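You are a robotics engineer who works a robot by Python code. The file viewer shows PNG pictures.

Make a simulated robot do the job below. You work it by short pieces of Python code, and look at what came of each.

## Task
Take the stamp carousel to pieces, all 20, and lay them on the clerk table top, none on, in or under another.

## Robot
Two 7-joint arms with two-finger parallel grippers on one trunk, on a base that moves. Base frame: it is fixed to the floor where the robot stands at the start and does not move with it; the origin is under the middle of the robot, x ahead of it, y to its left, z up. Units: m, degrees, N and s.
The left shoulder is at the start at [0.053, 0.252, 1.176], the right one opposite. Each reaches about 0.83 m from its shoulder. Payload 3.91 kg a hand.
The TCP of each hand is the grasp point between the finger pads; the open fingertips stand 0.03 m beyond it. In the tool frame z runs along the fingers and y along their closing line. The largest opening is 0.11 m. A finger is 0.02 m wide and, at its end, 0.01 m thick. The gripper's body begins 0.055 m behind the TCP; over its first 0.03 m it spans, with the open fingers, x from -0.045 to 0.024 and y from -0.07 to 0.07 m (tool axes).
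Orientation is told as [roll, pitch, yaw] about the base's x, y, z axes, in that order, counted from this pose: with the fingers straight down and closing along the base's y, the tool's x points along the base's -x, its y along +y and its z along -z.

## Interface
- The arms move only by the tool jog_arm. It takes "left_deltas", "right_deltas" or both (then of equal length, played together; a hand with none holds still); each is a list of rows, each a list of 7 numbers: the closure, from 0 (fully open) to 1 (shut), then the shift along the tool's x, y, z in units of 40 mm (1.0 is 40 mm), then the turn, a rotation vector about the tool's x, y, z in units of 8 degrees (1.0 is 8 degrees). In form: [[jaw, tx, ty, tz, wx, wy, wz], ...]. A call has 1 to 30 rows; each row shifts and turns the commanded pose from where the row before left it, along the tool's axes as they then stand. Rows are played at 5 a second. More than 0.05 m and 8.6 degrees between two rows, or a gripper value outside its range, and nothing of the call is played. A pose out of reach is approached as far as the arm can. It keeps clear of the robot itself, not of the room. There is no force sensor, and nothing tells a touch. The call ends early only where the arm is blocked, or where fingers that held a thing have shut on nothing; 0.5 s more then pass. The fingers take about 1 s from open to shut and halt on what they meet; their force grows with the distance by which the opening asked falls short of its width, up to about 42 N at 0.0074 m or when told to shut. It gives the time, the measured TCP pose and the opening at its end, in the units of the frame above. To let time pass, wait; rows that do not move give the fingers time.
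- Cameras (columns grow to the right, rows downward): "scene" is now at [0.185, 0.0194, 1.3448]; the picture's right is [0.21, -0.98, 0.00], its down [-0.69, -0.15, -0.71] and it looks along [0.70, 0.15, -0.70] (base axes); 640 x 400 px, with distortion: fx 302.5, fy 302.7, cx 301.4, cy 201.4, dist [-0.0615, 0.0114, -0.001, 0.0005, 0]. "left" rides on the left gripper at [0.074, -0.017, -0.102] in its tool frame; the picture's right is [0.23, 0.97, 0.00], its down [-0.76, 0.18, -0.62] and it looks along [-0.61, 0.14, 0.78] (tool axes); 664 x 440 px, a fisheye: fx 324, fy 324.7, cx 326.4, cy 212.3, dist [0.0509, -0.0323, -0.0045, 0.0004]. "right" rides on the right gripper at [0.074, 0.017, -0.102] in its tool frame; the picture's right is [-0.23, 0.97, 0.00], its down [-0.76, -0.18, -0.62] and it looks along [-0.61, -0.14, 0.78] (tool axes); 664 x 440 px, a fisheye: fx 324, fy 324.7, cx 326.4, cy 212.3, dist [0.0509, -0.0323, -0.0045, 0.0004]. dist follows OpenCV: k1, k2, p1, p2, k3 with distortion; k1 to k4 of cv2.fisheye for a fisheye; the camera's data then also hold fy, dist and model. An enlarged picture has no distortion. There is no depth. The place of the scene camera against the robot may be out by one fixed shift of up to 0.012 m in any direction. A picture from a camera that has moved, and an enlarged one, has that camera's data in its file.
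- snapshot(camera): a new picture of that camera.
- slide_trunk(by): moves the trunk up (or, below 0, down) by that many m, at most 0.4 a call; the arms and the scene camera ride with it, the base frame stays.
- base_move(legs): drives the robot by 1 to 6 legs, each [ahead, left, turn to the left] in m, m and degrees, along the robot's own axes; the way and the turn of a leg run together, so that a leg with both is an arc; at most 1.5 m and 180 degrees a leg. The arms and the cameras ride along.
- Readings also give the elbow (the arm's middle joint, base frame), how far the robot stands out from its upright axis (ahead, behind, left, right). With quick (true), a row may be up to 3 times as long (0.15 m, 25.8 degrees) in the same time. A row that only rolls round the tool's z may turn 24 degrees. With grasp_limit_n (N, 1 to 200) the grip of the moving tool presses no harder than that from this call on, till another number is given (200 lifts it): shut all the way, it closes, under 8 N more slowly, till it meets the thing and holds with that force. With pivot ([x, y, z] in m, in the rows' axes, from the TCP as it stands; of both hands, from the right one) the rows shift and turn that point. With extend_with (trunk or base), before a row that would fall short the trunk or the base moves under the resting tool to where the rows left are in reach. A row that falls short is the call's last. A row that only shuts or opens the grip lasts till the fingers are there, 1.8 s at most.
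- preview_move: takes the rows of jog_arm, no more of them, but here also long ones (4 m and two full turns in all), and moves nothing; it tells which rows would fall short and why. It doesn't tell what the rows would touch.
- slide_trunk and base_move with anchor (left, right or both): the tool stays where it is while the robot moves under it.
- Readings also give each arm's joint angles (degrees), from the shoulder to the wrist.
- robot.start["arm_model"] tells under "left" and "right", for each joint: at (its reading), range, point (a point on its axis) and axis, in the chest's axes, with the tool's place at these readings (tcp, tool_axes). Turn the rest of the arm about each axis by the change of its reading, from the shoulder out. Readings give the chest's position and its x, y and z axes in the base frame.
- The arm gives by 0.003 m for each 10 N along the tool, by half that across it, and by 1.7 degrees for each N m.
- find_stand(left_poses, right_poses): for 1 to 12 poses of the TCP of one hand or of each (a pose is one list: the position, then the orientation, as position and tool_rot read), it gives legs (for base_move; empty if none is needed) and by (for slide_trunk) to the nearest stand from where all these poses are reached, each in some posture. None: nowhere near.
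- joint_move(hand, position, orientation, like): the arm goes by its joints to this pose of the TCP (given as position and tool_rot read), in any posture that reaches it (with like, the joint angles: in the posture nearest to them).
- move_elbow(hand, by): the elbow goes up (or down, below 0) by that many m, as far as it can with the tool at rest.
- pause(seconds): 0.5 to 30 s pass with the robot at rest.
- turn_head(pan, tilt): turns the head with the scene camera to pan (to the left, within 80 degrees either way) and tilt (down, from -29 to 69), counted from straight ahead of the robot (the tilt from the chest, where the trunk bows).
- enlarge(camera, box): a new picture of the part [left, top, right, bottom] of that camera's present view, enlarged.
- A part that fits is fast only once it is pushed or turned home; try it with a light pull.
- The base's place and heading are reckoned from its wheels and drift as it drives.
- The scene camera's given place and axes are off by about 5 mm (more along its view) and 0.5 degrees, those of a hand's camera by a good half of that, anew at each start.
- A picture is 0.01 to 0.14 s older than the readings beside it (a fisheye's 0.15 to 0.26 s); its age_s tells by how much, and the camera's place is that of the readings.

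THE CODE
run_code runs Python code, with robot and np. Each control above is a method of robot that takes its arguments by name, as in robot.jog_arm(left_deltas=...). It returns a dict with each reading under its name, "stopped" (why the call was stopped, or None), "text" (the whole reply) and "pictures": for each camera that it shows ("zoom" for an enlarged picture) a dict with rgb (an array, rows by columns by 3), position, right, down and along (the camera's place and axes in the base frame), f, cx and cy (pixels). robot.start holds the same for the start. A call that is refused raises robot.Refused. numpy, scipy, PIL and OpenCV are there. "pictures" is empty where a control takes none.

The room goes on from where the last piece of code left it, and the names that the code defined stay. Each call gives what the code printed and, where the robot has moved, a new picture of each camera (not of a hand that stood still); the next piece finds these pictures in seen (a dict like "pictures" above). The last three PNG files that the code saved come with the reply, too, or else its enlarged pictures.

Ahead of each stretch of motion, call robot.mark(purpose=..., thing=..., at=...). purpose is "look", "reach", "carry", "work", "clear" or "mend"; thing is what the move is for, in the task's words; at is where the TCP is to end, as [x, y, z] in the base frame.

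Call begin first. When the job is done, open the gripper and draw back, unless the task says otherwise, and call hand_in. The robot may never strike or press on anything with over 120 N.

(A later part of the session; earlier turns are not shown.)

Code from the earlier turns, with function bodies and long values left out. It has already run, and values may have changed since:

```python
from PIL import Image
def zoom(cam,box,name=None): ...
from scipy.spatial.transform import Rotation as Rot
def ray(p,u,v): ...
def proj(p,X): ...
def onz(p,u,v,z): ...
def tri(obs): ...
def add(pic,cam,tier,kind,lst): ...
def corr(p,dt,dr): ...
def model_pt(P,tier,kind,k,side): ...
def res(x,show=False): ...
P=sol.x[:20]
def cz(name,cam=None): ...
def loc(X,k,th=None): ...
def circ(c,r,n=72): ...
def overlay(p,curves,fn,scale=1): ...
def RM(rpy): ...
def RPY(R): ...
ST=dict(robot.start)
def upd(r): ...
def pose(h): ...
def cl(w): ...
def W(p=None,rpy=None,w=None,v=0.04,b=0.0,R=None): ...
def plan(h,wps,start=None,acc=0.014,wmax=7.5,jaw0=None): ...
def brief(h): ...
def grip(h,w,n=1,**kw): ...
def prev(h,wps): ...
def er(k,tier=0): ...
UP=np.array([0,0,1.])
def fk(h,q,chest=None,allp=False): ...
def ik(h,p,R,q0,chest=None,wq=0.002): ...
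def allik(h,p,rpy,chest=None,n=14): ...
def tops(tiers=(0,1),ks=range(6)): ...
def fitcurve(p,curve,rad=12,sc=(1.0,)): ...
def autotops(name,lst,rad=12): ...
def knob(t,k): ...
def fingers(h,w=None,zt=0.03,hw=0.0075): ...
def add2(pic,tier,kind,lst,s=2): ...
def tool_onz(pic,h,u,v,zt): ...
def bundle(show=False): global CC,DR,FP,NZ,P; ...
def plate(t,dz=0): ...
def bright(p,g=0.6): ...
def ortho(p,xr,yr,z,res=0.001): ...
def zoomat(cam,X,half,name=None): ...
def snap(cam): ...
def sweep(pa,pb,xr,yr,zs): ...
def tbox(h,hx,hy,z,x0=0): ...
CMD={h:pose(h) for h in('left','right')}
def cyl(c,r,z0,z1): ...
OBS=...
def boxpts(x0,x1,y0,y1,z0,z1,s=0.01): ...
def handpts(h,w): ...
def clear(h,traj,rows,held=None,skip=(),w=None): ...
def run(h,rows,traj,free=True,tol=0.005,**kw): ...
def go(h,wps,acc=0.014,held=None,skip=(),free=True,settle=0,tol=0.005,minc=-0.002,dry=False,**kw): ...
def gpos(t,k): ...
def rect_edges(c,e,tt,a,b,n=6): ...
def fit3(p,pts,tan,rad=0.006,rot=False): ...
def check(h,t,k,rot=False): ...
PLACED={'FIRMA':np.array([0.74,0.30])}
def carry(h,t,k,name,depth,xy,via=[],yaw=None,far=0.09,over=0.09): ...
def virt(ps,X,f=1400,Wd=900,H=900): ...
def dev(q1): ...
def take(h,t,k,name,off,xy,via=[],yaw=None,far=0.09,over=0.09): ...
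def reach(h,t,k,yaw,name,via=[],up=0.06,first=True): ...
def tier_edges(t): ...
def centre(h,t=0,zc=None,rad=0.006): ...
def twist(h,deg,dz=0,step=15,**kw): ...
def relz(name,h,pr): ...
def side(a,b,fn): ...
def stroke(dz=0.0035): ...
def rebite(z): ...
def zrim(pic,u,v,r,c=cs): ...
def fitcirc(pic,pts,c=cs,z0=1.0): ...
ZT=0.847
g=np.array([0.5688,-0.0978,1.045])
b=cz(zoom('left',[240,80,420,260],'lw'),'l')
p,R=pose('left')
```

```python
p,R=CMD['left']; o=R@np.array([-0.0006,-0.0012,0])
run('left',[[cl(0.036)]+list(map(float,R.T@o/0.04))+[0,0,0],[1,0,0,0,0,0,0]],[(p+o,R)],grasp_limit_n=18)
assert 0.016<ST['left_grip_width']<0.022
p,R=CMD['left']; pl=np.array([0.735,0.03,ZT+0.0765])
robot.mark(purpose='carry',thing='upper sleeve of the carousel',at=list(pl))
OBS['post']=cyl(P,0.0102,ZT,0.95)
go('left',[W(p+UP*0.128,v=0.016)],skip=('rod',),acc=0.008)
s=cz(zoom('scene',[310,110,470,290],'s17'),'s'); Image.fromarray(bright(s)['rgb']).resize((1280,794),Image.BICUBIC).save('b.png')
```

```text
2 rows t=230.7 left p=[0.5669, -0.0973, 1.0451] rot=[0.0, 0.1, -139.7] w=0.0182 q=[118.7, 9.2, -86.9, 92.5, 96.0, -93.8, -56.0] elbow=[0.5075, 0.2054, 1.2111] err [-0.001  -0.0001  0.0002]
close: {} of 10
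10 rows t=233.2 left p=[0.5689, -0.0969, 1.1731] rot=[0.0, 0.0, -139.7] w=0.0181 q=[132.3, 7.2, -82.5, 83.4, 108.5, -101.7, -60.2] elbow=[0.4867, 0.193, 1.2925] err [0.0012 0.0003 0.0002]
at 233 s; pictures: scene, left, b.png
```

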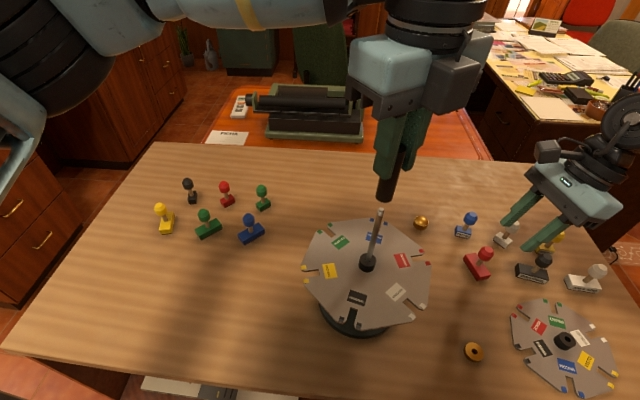

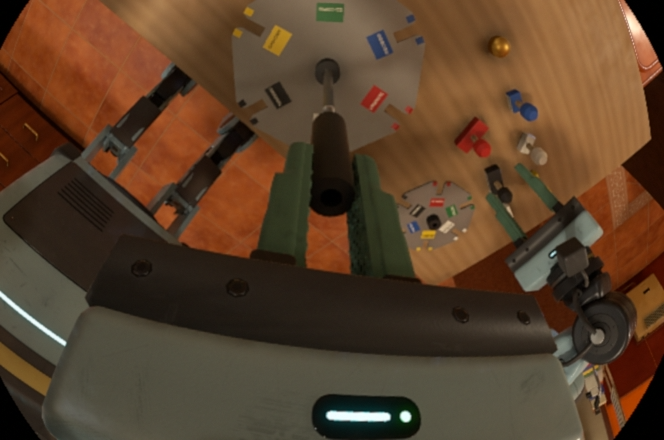

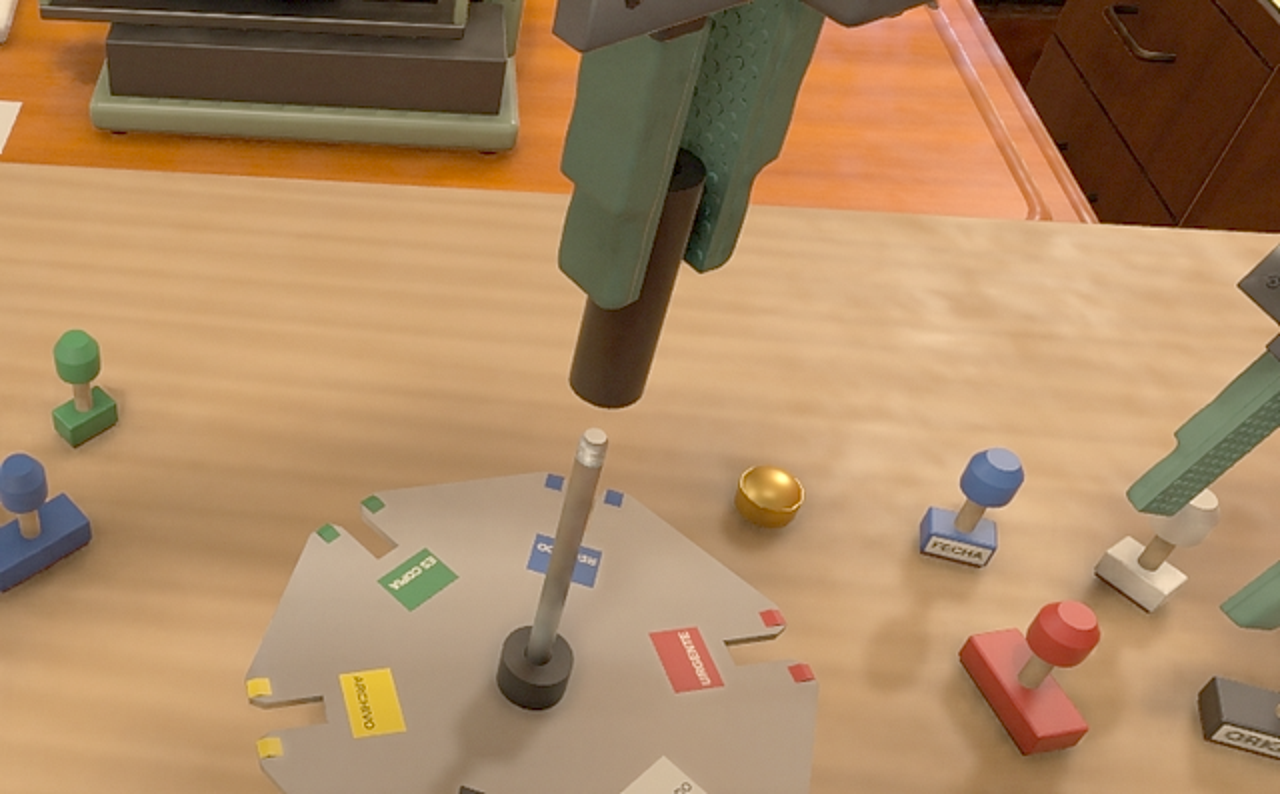

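```python
p,R=CMD['left']; pl=np.array([0.74,0.03,ZT+0.0762])
held=np.concatenate([circ([0,0,z],0.01,10) for z in(0.04,0.06,0.0762)])
go('left',[W(np.r_[pl[:2]-[0.025,0],p[2]],b=0.13),W(pl+UP*0.05,b=0.025),W(pl+UP*0.012,v=0.025,b=0.002),W(pl,v=0.005)],held=held,free=False,settle=1)
zoomat('scene',pl-UP*0.05,30); zoom('left',[240,50,420,240])
```

```text
close: {('held', 'rod'): (0.0148, 0), ('held', 'table'): (-0.0, 15)} of 16
17 rows t=236.7 left p=[0.7409, 0.0305, 0.9217] rot=[0.0, 0.1, -139.7] w=0.0183 q=[108.1, 12.9, -94.2, 57.6, 89.0, -83.3, -94.7] elbow=[0.5049, 0.2251, 1.1504] err [ 0.0009  0.0005 -0.0015]
at 237 s; pictures: scene, left, 391_zoom.png, 392_zoom.png
```

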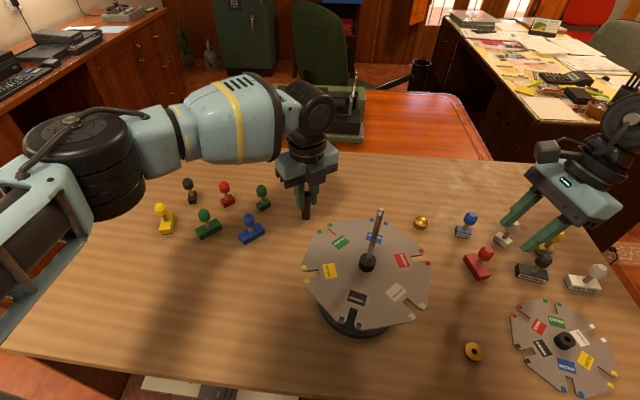

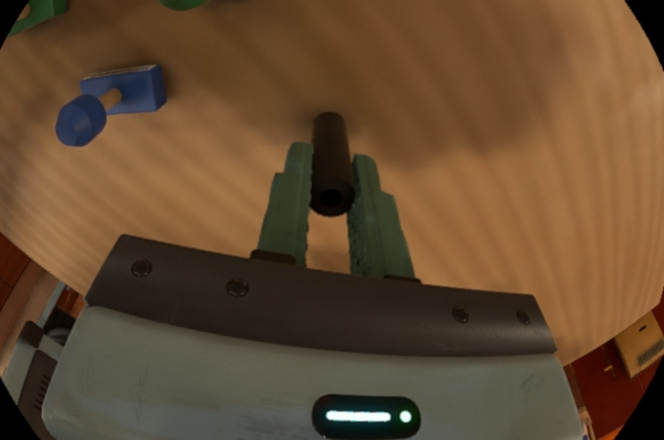

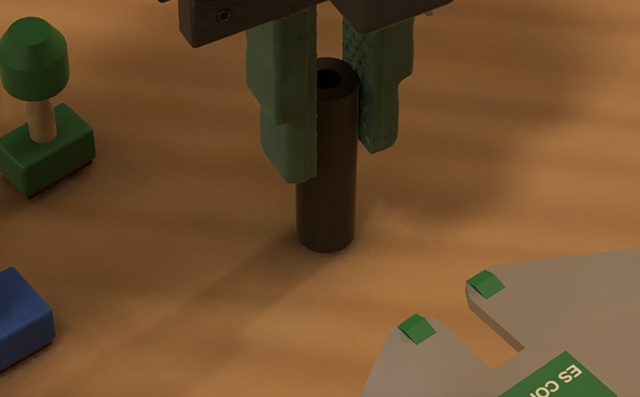

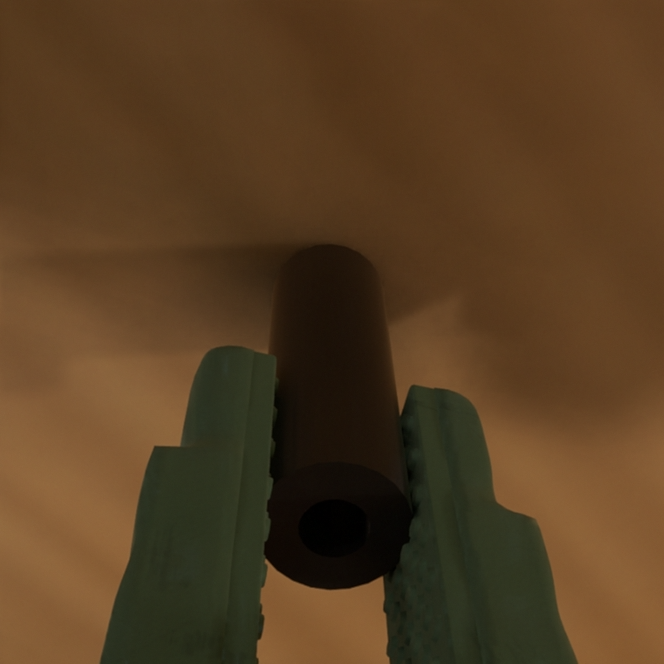

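```python
robot.mark(purpose='clear',thing='upper sleeve of the carousel',at=list(pl+UP*0.06))
grip('left',0.046); OBS['sleeve1']=cyl(pl,0.01,ZT,ZT+0.07); PLACED['sleeve1']=pl[:2]
def RT(dirdeg,tilt): return RM([0,0,dirdeg-180])@Rot.from_rotvec([0,np.radians(tilt),0]).as_matrix()
def hd(a): return np.array([np.cos(np.radians(a)),np.sin(np.radians(a)),0])
dirg=-15; Rg=RT(dirg,40); cen=np.array([0.5682,-0.0974,0])
corner=cen+UP*(0.9528+0.002)+hd(dirg)*0.001
g=corner-Rg@[-0.0095,0,0.0305]; print(g)
p,R=CMD['left']
wp1=[W(p+UP*0.11,b=0.06),W([0.56,0.03,1.05],R=RT(10,20),b=0.06),W(g-hd(dirg)*0.065+UP*0.04,R=Rg,b=0.025),W(g-hd(dirg)*0.03+UP*0.018,v=0.02,b=0.002),W(g,v=0.01)]
go('left',wp1,dry=True)
Rp=RT(45,40); rel=Rp@Rg.T@(g-cen-UP*0.9472); plt=np.array([0.505,0.19,ZT])+rel
prev('left',wp1+[W(g+UP*0.075),W(g+UP*0.15),W(np.r_[plt[:2],g[2]+0.14],R=Rp),W(plt+UP*0.1),W(plt)])
for pp,RR in((g,Rg),(g+UP*0.15,Rg),(plt,Rp)): print(ik('left',pp,RR,np.array([100,20,-90,110,90,-60,-100.])))
```

```text
grip left 0.0463 [0.7403, 0.0293, 0.9227] None
[ 0.5573 -0.0945  0.9843]
close: {('hand', 'post'): (0.0132, 19), ('hand', 't1'): (0.0001, 19), ('hand', 'hub1'): (0.0103, 19), ('hand', 'sleeve1'): (0.013, 1)} of 20
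every row is in reach 0.0001
left hand would fall short: row 9 (row 9: joint 4 at its end (1 is at the shoulder); short by 0.082 m and 0.0 degrees; another posture of the arm reaches the last pose; with extend_with the robot looks for a place from which the rows are in reach)
(array([ 116.0905,   14.1119, -101.5422,  122.1011,   46.947 ,  -83.7246,
        -80.6058]), np.float64(1.571619990361367e-05), np.float64(21.89889152952641), array([0.5047, 0.233 , 1.189 ]))
(array([133.9633,  15.8888, -89.8267, 119.4635,  70.7374, -85.0508,
       -88.4946]), np.float64(1.2693670340682663e-05), np.float64(24.536531119227874), array([0.4808, 0.2427, 1.2946]))
(array([ 111.671 ,   40.1357, -122.9039,  137.256 ,   42.924 , -103.0425,
        -30.749 ]), np.float64(4.924875575854201e-05), np.float64(6.743999016491472), array([0.4459, 0.3758, 1.1542]))
at 238 s; pictures: scene, left
```

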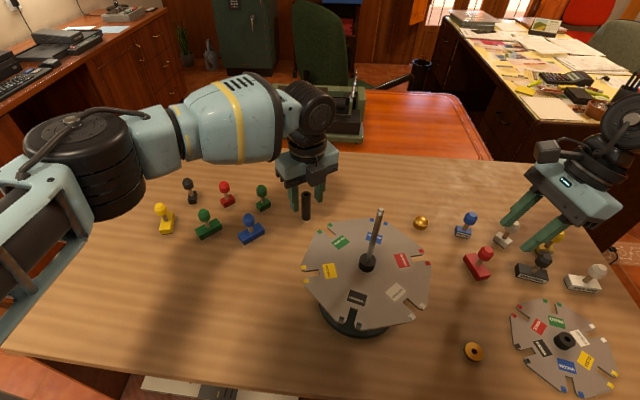

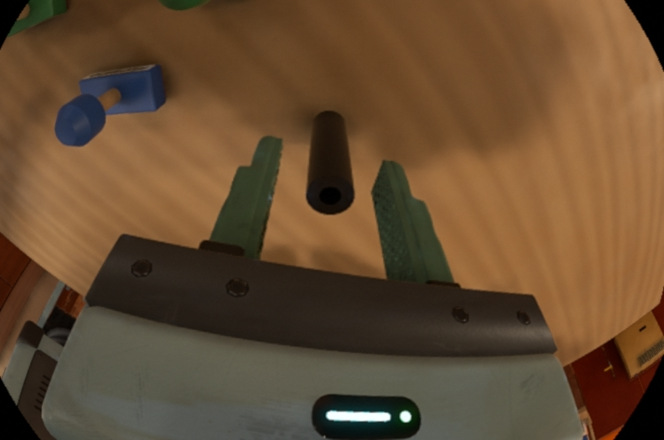

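```python
for dirg,dirp in((10,80),(10,95),(25,100)):
    Rg=RT(dirg,38); corner=cen+UP*(0.9528+0.0025)+hd(dirg)*0.001; g=corner-Rg@[-0.0095,0,0.0305]
    wp1=[W(p+UP*0.11,b=0.06),W([0.53,0.02,1.05],R=RT(20,20),b=0.07),W(g-hd(dirg)*0.065+UP*0.04,R=Rg,b=0.025),W(g-hd(dirg)*0.03+UP*0.018,v=0.02,b=0.002),W(g,v=0.01)]
    go('left',wp1,dry=True)
    Rp=RT(dirp,38); rel=Rp@Rg.T@(g-cen-UP*0.9472); plt=np.array([0.505,0.21,ZT])+rel
    prev('left',wp1+[W(g+UP*0.075),W(g+UP*0.15),W((g+plt)/2*[1,1,0]+UP*(g[2]+0.15),R=RT((dirg+dirp)/2+10,38)),W(np.r_[plt[:2],g[2]+0.08],R=Rp),W(plt+UP*0.1),W(plt)])
    for pp,RR in((g,Rg),(g+UP*0.15,Rg),(plt+UP*0.15,Rp),(plt,Rp)): q,e,m,el=ik('left',pp,RR,np.array([100,20,-90,110,90,-60,-100.])); print('  ',q.round(0),round(e,4),el)
```

```text
close: {('hand', 'post'): (0.0129, 18), ('hand', 't1'): (0.0006, 18), ('hand', 'rod'): (0.0141, 18), ('hand', 'hub1'): (0.0097, 17), ('hand', 'sleeve1'): (0.013, 1)} of 19
every row is in reach 0.0006
every row is in reach
   [ 125.    2. -107.  113.   62.  -90.  -56.] 0.0 [0.5028 0.1656 1.2368]
   [142.   6. -96. 110.  81. -93. -67.] 0.0 [0.4686 0.1842 1.3341]
   [ 142.   38. -120.  131.   91. -104.  -15.] 0.0 [0.4249 0.3658 1.2981]
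   [ 119.   35. -125.  124.   70.  -99.   -7.] 0.0 [0.4622 0.3515 1.1885]
close: {('hand', 'post'): (0.0129, 18), ('hand', 't1'): (0.0006, 18), ('hand', 'rod'): (0.0141, 18), ('hand', 'hub1'): (0.0097, 17), ('hand', 'sleeve1'): (0.013, 1)} of 19
every row is in reach 0.0006
every row is in reach
   [ 125.    2. -107.  113.   62.  -90.  -56.] 0.0 [0.5028 0.1656 1.2368]
   [142.   6. -96. 110.  81. -93. -67.] 0.0 [0.4686 0.1842 1.3341]
   [ 142.   36. -121.  124.   99. -105.   -6.] 0.0 [0.4308 0.357  1.2988]
   [ 119.   34. -124.  118.   80.  -99.    0.] 0.0 [0.4659 0.3449 1.1904]
close: {('hand', 'post'): (0.0126, 18), ('hand', 't1'): (0.0006, 18), ('hand', 'rod'): (0.014, 18), ('hand', 'hub1'): (0.0094, 17), ('hand', 'sleeve1'): (0.013, 1)} of 19
every row is in reach 0.0006
every row is in reach
   [ 127.   -3. -109.  106.   71.  -93.  -45.] 0.0 [0.497  0.1324 1.2485]
   [144.   0. -99. 103.  88. -97. -56.] 0.0 [0.46   0.1513 1.3463]
   [ 141.   36. -122.  122.  101. -105.   -3.] 0.0 [0.4322 0.3558 1.2976]
   [ 119.   34. -124.  116.   83.  -99.    3.] 0.0 [0.4662 0.3445 1.1897]
at 238 s; pictures: scene
```

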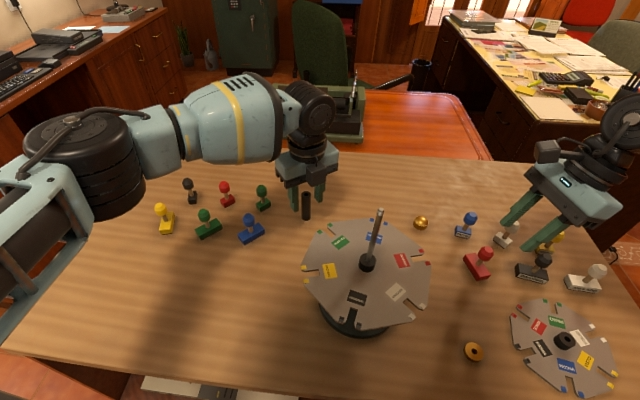

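```python
dirg,dirp=10,82
Rg=RT(dirg,38); corner=cen+UP*(0.9528+0.0025)+hd(dirg)*0.001; g=corner-Rg@[-0.0095,0,0.0305]
g1=g+UP*0.003
wp1=[W(p+UP*0.11,b=0.06),W([0.53,0.02,1.05],R=RT(20,20),b=0.07),W(g-hd(dirg)*0.065+UP*0.04,R=Rg,b=0.025),W(g-hd(dirg)*0.03+UP*0.018,v=0.02,b=0.002),W(g1,v=0.01)]
robot.mark(purpose='reach',thing='lower tier of the carousel',at=list(g))
go('left',wp1,settle=1)
d,o=centre('left',t=1,zc=0.9685)
s=cz(zoom('scene',[300,170,440,310],'s18'),'s'); Image.fromarray(bright(s)['rgb']).save('b.png')
ps=[cz(zoom('right',box),'r') for box in([100,0,330,30],[150,0,260,20])]
V=virt(ps,[P[0]-0.02,P[1],1.0],f=900); Image.fromarray(bright(V)['rgb']).save('c.png')
```

```text
close: {('hand', 'post'): (0.0142, 17), ('hand', 't1'): (0.0036, 17), ('hand', 'hub1'): (0.0097, 17), ('hand', 'sleeve1'): (0.013, 1)} of 18
19 rows t=241.6 left p=[0.5588, -0.0991, 0.9886] rot=[-0.1, 37.8, -170.1] w=0.0463 q=[123.0, 3.3, -105.4, 112.7, 61.1, -92.0, -57.8] elbow=[0.5049, 0.17, 1.2286] err [0.0007 0.0001 0.0004]
model shift [ 0.0013  0.0013  0.0016 -0.0012] 0.4 -> centre off [0.012  0.0025]
at 242 s; pictures: scene, left, a.png, b.png, c.png
```

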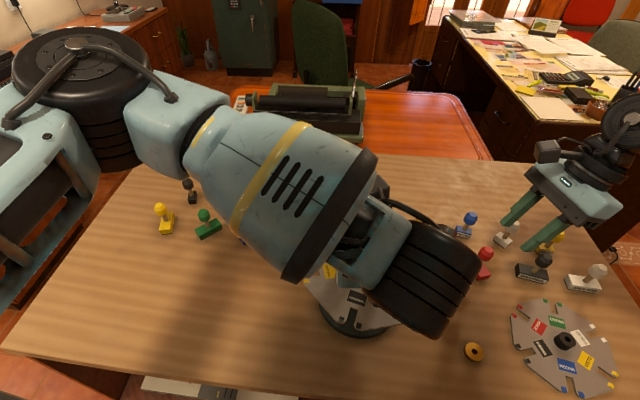

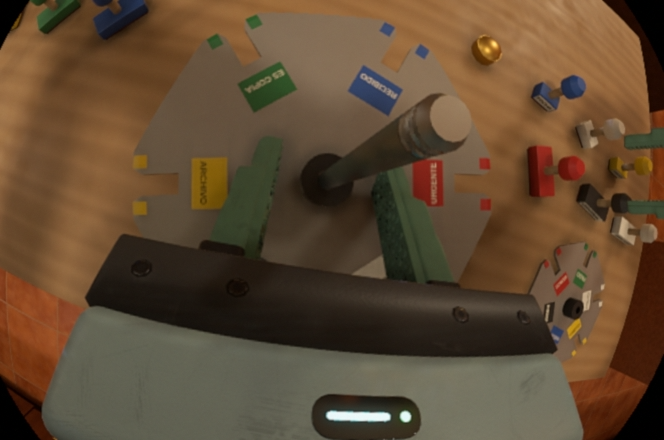

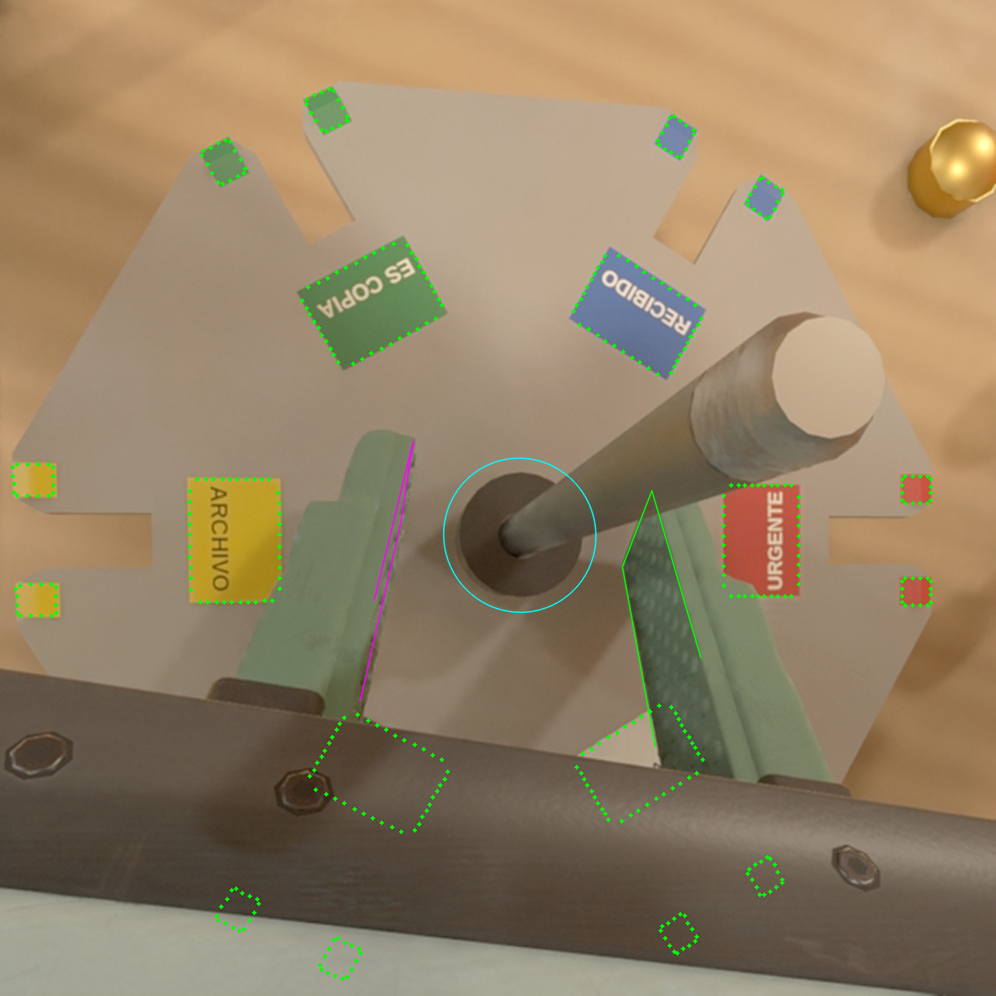

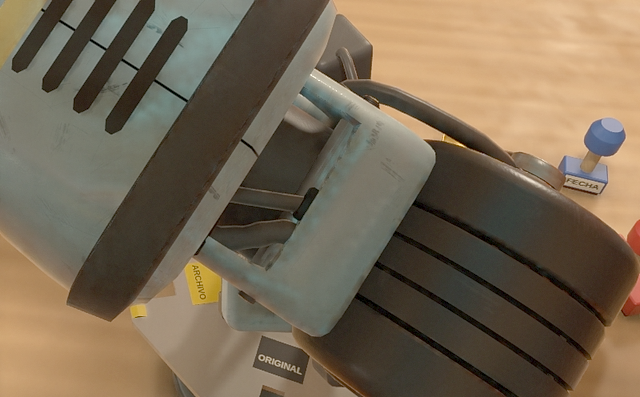

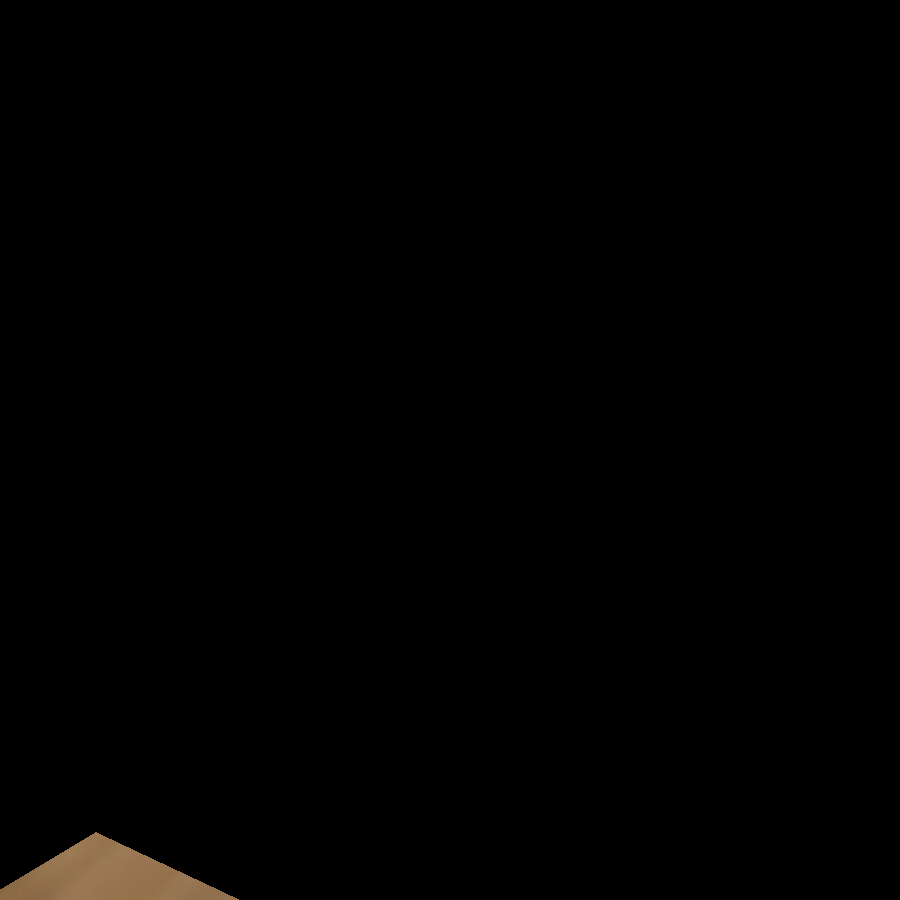

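```python
p,R=CMD['left']; o=np.array([0.0018,0.0007,-0.002])
run('left',[[cl(0.038)]+list(map(float,R.T@o/0.04))+[0,0,0],[1,0,0,0,0,0,0]],[(p+o,R)],grasp_limit_n=40)
assert 0.019<ST['left_grip_width']<0.026
p,R=CMD['left']; pg=p.copy(); relg=np.array([-0.0102,-0.0018,0.0378])
Rp=RT(dirp,38); plt=np.array([0.505,0.21,ZT])+Rp@Rg.T@relg
robot.mark(purpose='carry',thing='lower tier of the carousel',at=list(plt))
OBS.pop('t1'); OBS.pop('hub1')
zoom('scene',[310,290,400,345],'sb0')
go('left',[W(p+UP*0.06,v=0.012)],skip=('rod','post'),acc=0.006,tol=0.007,free=False)
zoom('scene',[310,290,400,345],'sb1'); side('sb0','sb1','b.png')
```

```text
2 rows t=242.2 left p=[0.5607, -0.0975, 0.9867] rot=[-0.1, 38.1, -170.1] w=0.0233 q=[122.9, 3.3, -105.5, 112.5, 60.9, -91.9, -58.0] elbow=[0.5049, 0.17, 1.2286] err [0.0007 0.001  0.0004]
close: {} of 7
7 rows t=243.9 left p=[0.5597, -0.0981, 1.046] rot=[0.0, 38.0, -170.1] w=0.0233 q=[128.7, 4.9, -99.7, 112.9, 68.0, -94.0, -61.7] elbow=[0.495, 0.1797, 1.2629] err [-0.0004  0.0002 -0.0004]
at 244 s; pictures: scene, left, b.png
```

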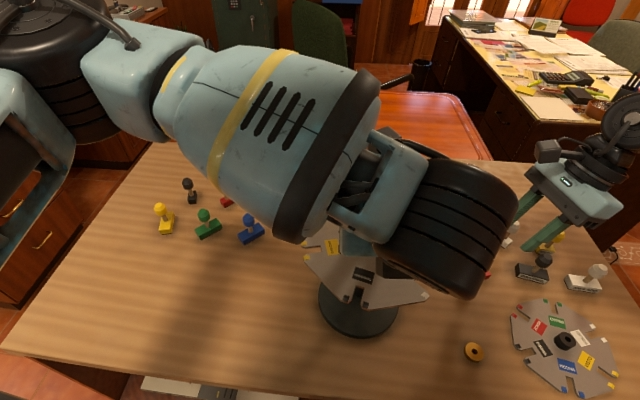

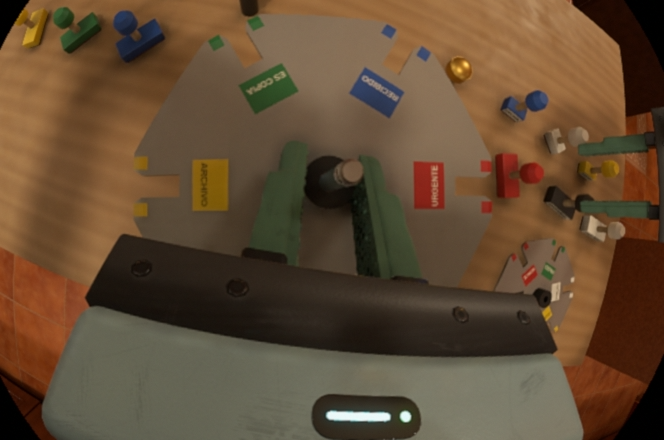

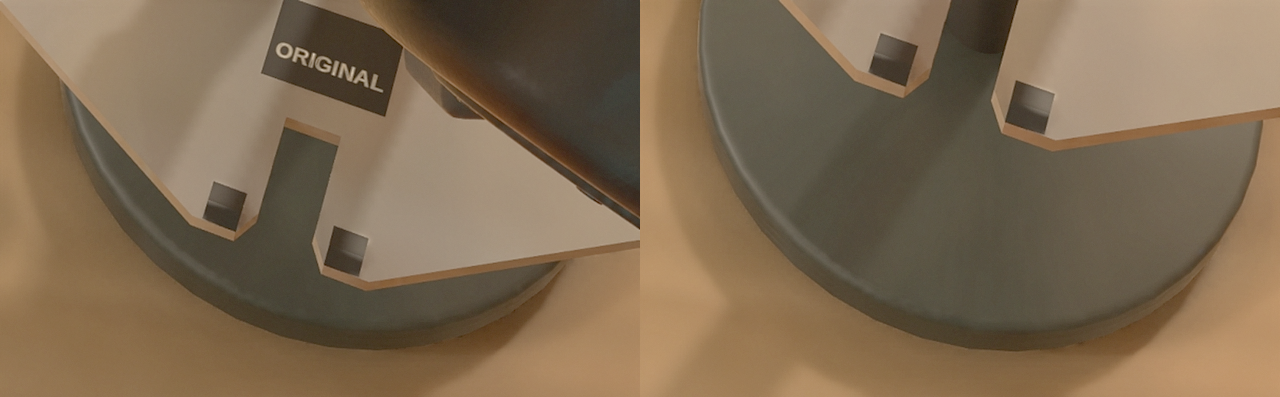

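```python
held=np.concatenate([(circ([0,0,z],r,30)-relg)@Rg for z in(0.0,0.006) for r in(0.0,0.02,0.04,0.06,0.08,0.103)])
top=pg+UP*0.152
OBSrod=OBS['rod']
go('left',[W(top,v=0.014)],skip=('rod','post'),acc=0.006,tol=0.005,free=False)
assert 0.019<ST['left_grip_width']<0.026
Image.fromarray(robot.snapshot(camera='scene')['pictures']['scene']['rgb']).save('b.png')
wp=[W((top+plt)/2*[1,1,0]+UP*(top[2]+0.002),R=RT(55,38),b=0.03),W(np.r_[plt[:2],pg[2]+0.08],R=Rp,b=0.08),W(plt+UP*0.015,v=0.03,b=0.002),W(plt,v=0.005)]
go('left',wp,held=held,free=False,settle=1,tol=0.007)
Image.fromarray(zoomat('scene',plt-UP*0.035,(85,65))['rgb']).save('c.png')
```

```text
close: {} of 9
9 rows t=246.1 left p=[0.5619, -0.098, 1.1394] rot=[0.0, 38.0, -170.1] w=0.0233 q=[136.6, 6.5, -91.3, 109.3, 77.7, -97.8, -69.1] elbow=[0.4779, 0.1874, 1.3096] err [0.0018 0.0003 0.001 ]
close: {('hand', 'table'): (0.0072, 20), ('held', 'table'): (0.0, 20)} of 21
22 rows t=250.8 left p=[0.5038, 0.1993, 0.8853] rot=[0.0, 38.1, -98.0] w=0.0233 q=[123.1, 31.7, -130.5, 123.2, 73.9, -94.0, -4.7] elbow=[0.4683, 0.3362, 1.2101] err [ 0.0002 -0.0004  0.0005]
at 251 s; pictures: scene, left, b.png, c.png
```

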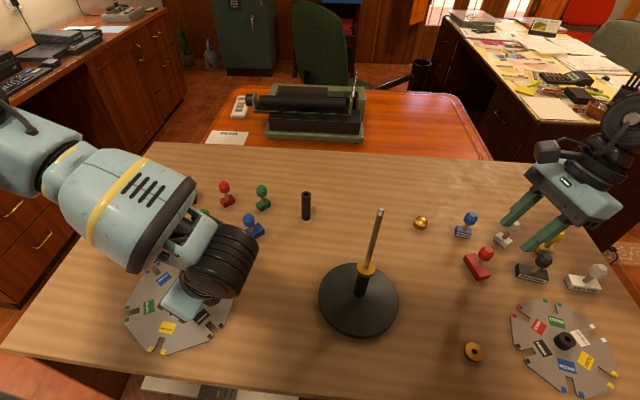

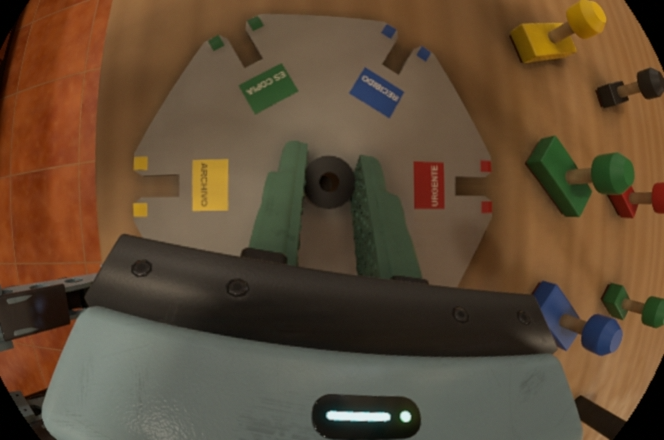

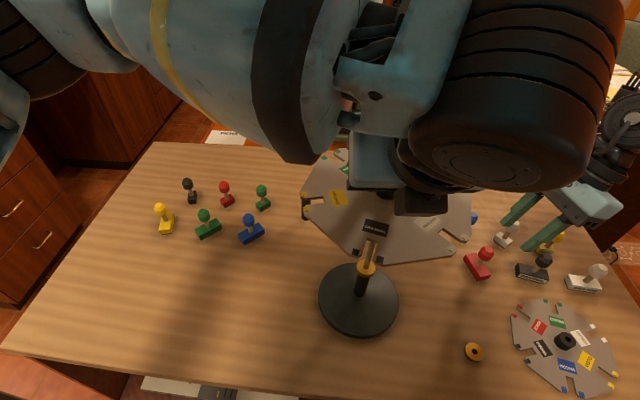

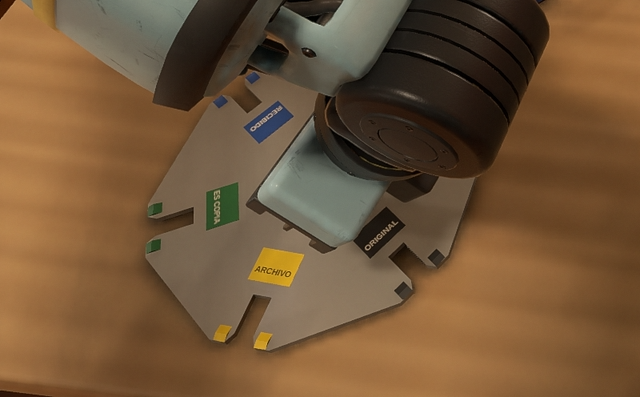

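```python
p,R=CMD['left']; q=p+np.array([0,0.10,0.13])
robot.mark(purpose='clear',thing='lower tier of the carousel',at=list(q))
grip('left',0.046); OBS['lower']=cyl([0.505,0.21],0.103,ZT,ZT+0.007); OBS['lowerhub']=cyl([0.505,0.21],0.0125,ZT,ZT+0.023); PLACED['lower']=np.array([0.505,0.21])
go('left',[W(p+UP*0.06,v=0.02,b=0.03),W(q,R=RT(95,15))])
s=cz(zoom('scene',[310,200,410,345],'s19'),'s'); Image.fromarray(bright(s)['rgb']).resize((1280,794),Image.BICUBIC).save('a.png')
s=cz(zoom('scene',[340,252,390,302],'s20'),'s'); Image.fromarray(bright(s)['rgb']).resize((1280,794),Image.BICUBIC).save('b.png')
```

```text
grip left 0.0462 [0.5038, 0.1992, 0.8854] None
close: {('hand', 'lower'): (0.0071, 0), ('hand', 'lowerhub'): (0.0105, 0), ('hand', 'table'): (0.0141, 0)} of 9
9 rows t=253.6 left p=[0.5033, 0.2993, 1.0148] rot=[-0.2, 14.8, -85.2] w=0.0462 q=[144.6, 68.5, -122.9, 126.4, 90.1, -94.1, -30.5] elbow=[0.3076, 0.48, 1.2375] err [-0.0003 -0.0004 -0.    ]
at 254 s; pictures: scene, left, a.png, b.png
```

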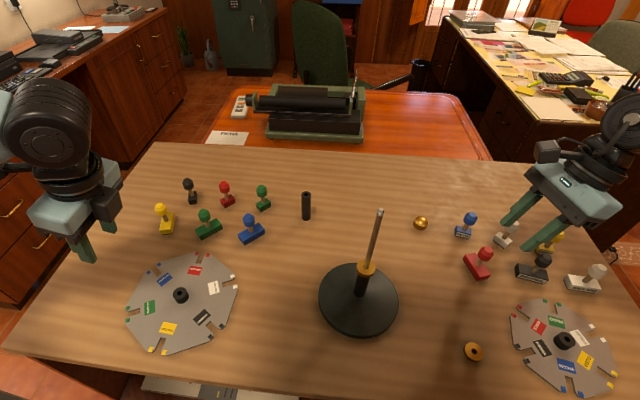

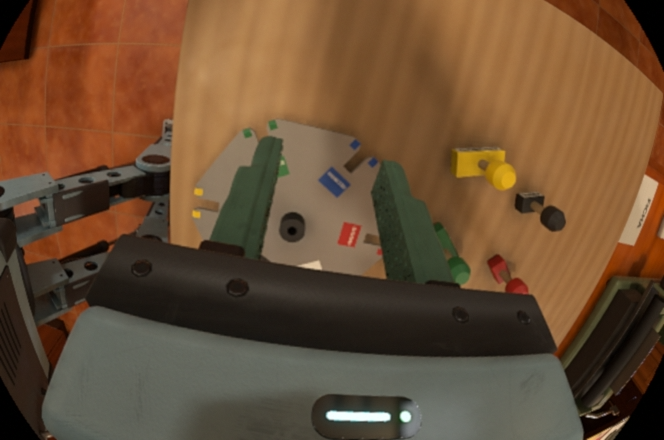

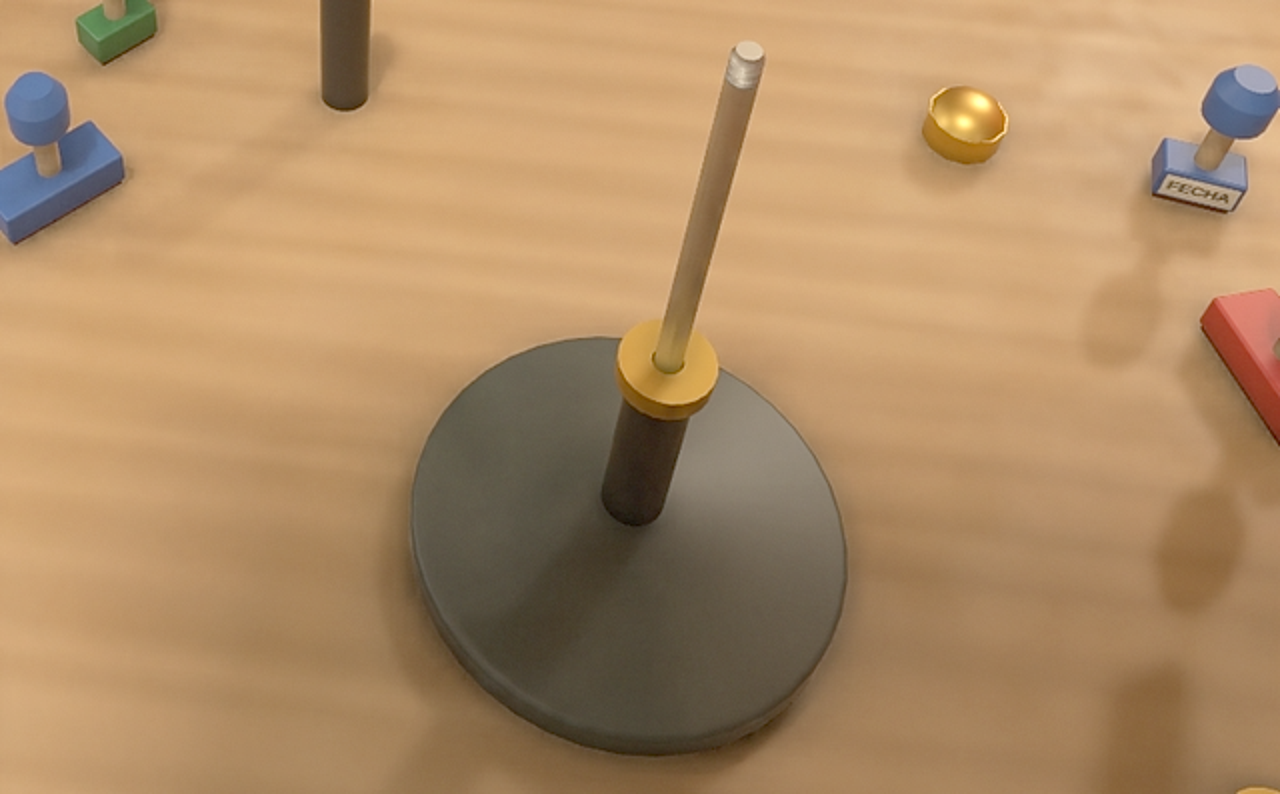

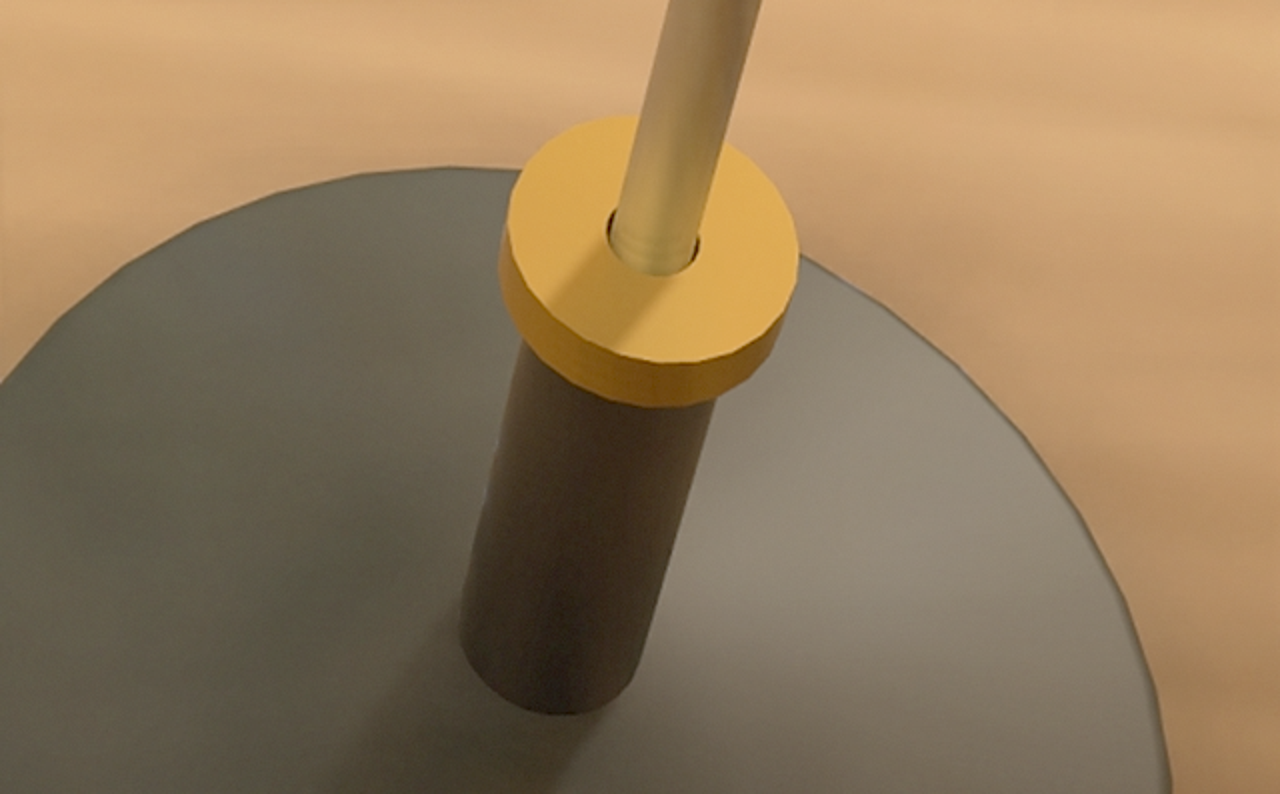

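```python
s=cz('s20'); s19=cz('s19')
print('rod top xy',onz(s19,748/2,52/2,1.0785),'before',onz(cz('s12w'),709/2,50/2,1.0785))
cs=onz(s19,748/2,52/2,1.0785)*[1,1,0]
top,e=fitcirc(s,np.array([(507,225),(540,297),(610,352),(670,362),(760,335),(799,255),(770,180),(610,118),(535,158)])/2,c=cs,z0=0.945); print(top,e)
print('washer bottom',zrim(s,660/2,406/2,top[1],cs),'sleeve bottom',zrim(s,560/2,714/2,0.0101,cs))
OBS['post']=cyl(P,0.0102,ZT,0.939); OBS['ring']=cyl(P,0.014,0.939,0.947)
cen=np.array([0.5705,-0.0970,0])
dirg=65; Rg=RT(dirg,46); corner=cen+UP*0.9375; g=corner-Rg@[-0.0095,0,0.0305]; print(g)
p,R=CMD['right']
wp1=[W(g-hd(dirg)*0.085+UP*0.02,R=Rg,w=0.048,b=0.04),W(g-hd(dirg)*0.03+UP*0.004,v=0.02,b=0.002),W(g,v=0.01)]
go('right',wp1,dry=True)
relg=g-corner; plt=np.array([0.575,-0.235,ZT+0.0005])+relg
prev('right',wp1+[W(g+UP*0.08),W(g+UP*0.16),W(np.r_[plt[:2],g[2]+0.15]),W(plt+UP*0.1),W(plt)])
clear('right',[(plt,Rg)],[[cl(0.046)]])
print('rod top in tool',Rg.T@(cen+UP*1.08-g))
```

```text
rod top xy [ 0.5681 -0.0962  1.0785] before [ 0.5684 -0.0965  1.0785]
[ 0.9519  0.0139 -0.0004] 0.00024940051580651067
washer bottom 0.9439999999999885 sleeve bottom 0.8747999999999961
[ 0.564  -0.1109  0.9655]
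close: {('hand', 'post'): (0.0133, 15), ('hand', 'rod'): (0.0115, 15), ('hand', 'ring'): (0.0095, 14)} of 16
every row is in reach 0.0095
every row is in reach
close: {('hand', 'table'): (-0.0002, 0)} of 1
rod top in tool [ 0.093   0.     -0.0685]
at 254 s; pictures: scene
```

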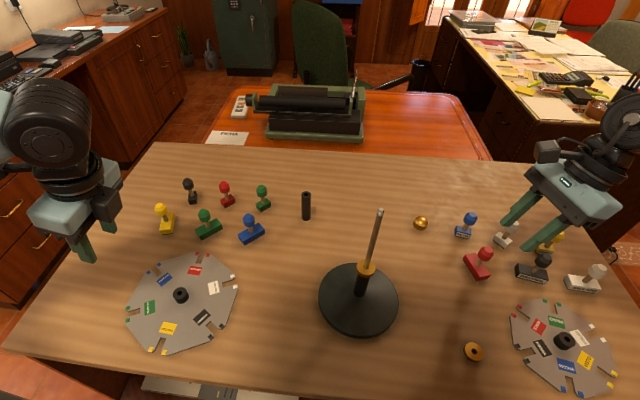

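```python
robot.mark(purpose='reach',thing='lower brass washer of the carousel',at=list(g))
go('right',wp1,settle=1)
b=cz(zoom('right',[230,90,410,260],'r21'),'r'); p,R=pose('right'); c=p-relg
overlay(bright(b),fingers('right',w=ST['right_grip_width']+0.0014,hw=0.0095)+[circ(c+UP*0.01,0.014)],'a.png',1.5)
s=cz(zoom('scene',[330,240,410,300],'s21'),'s'); overlay(bright(s),fingers('right',w=ST['right_grip_width']+0.0014,hw=0.0095)+[circ(c+UP*0.01,0.014)],'b.png',2)
```

```text
close: {('hand', 'post'): (0.0133, 15), ('hand', 'rod'): (0.0115, 15), ('hand', 'ring'): (0.0095, 14)} of 16
17 rows t=257.1 right p=[0.5633, -0.1111, 0.9652] rot=[0.0, 46.0, -114.7] w=0.0467 q=[98.8, 43.7, -89.5, 123.9, -118.8, 44.1, 21.6] elbow=[0.4248, -0.5327, 1.1116] err [-0.0007 -0.0002 -0.0003]
at 257 s; pictures: scene, right, a.png, b.png
```

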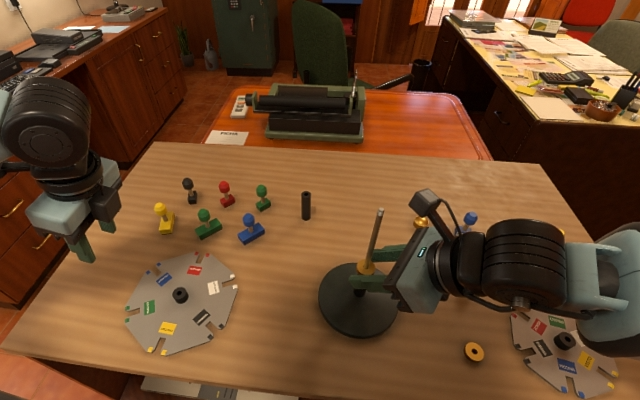

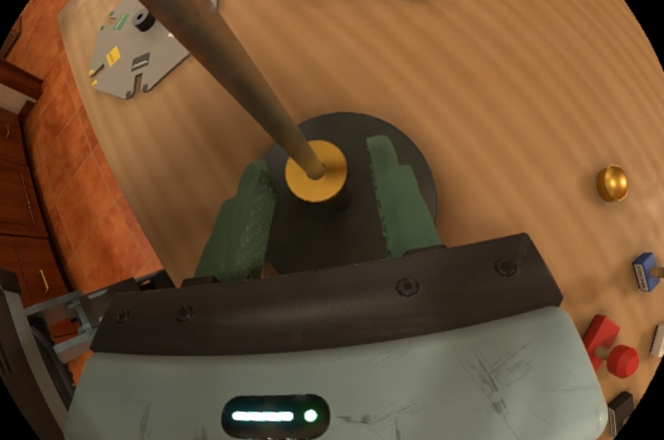

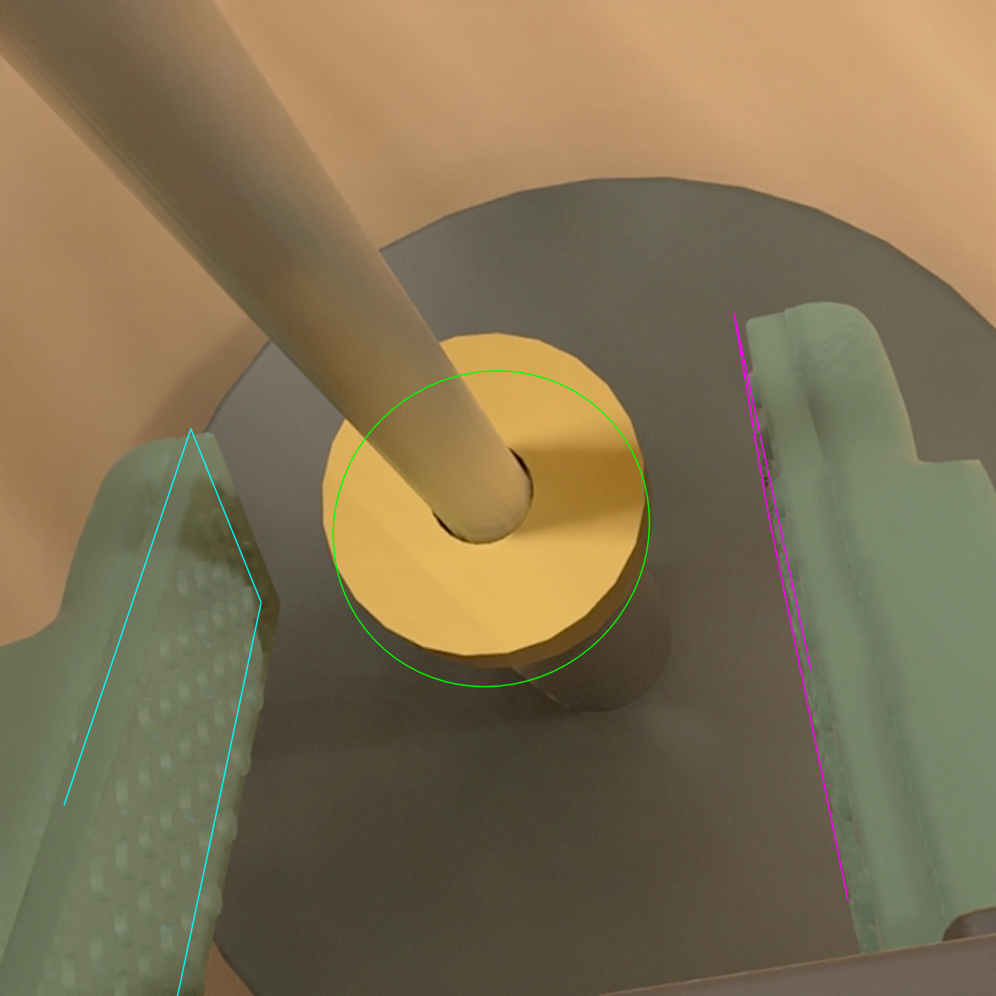

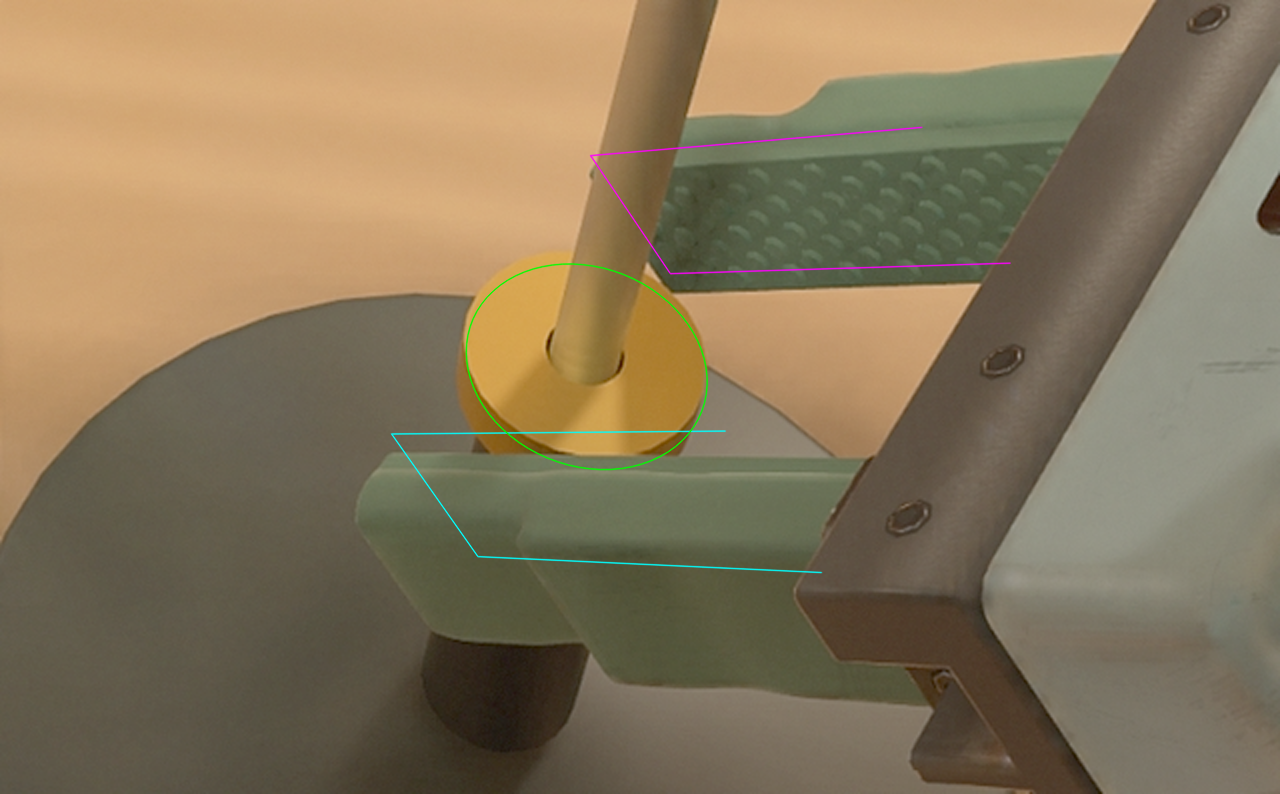

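```python
X,e=tri([(b,(484-17)/1.5,(494-4)/1.5),(s,586/2,(353-19)/2)]); o=X-(c+UP*0.01); print(X,e,o,o@hd(65),o@R[:,1])
```

```text
[ 0.57   -0.0959  0.9535] [0.0005, 0.0005] [0.0002 0.0013 0.0063] 0.0012130007443850125 -0.0003511918713830671
at 257 s; pictures: none, as the robot has not moved
```

```python
p,R=CMD['right']; o=UP*0.0045+hd(65)*0.0016-R[:,1]*0.0005
run('right',[[cl(0.040)]+list(map(float,R.T@o/0.04))+[0,0,0],[1,0,0,0,0,0,0]],[(p+o,R)],grasp_limit_n=25)
assert 0.023<ST['right_grip_width']<0.03
p,R=CMD['right']; plt=np.array([0.575,-0.235,ZT+0.0008])+relg
robot.mark(purpose='carry',thing='lower brass washer of the carousel',at=list(plt)); OBS.pop('ring')
Image.fromarray(bright(zoom('scene',[330,240,410,300]))['rgb']).save('a.png')
go('right',[W(p+UP*0.155,v=0.014)],skip=('rod','post'),acc=0.006,free=False)
Image.fromarray(bright(zoom('scene',[320,160,440,345]))['rgb']).save('b.png')
```

```text
2 rows t=258.4 right p=[0.5639, -0.1086, 0.97] rot=[0.1, 46.0, -115.0] w=0.0268 q=[99.1, 43.4, -89.0, 124.2, -119.0, 44.8, 22.5] elbow=[0.4279, -0.5333, 1.1181] err [-0.0002  0.0007  0.    ]
close: {} of 14
14 rows t=261.6 right p=[0.5627, -0.109, 1.1234] rot=[0.2, 46.0, -115.0] w=0.027 q=[116.2, 42.5, -78.7, 124.0, -95.2, 56.1, 20.8] elbow=[0.4385, -0.5284, 1.1958] err [-0.0014  0.0001 -0.0016]
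at 262 s; pictures: scene, right, a.png, b.png
```

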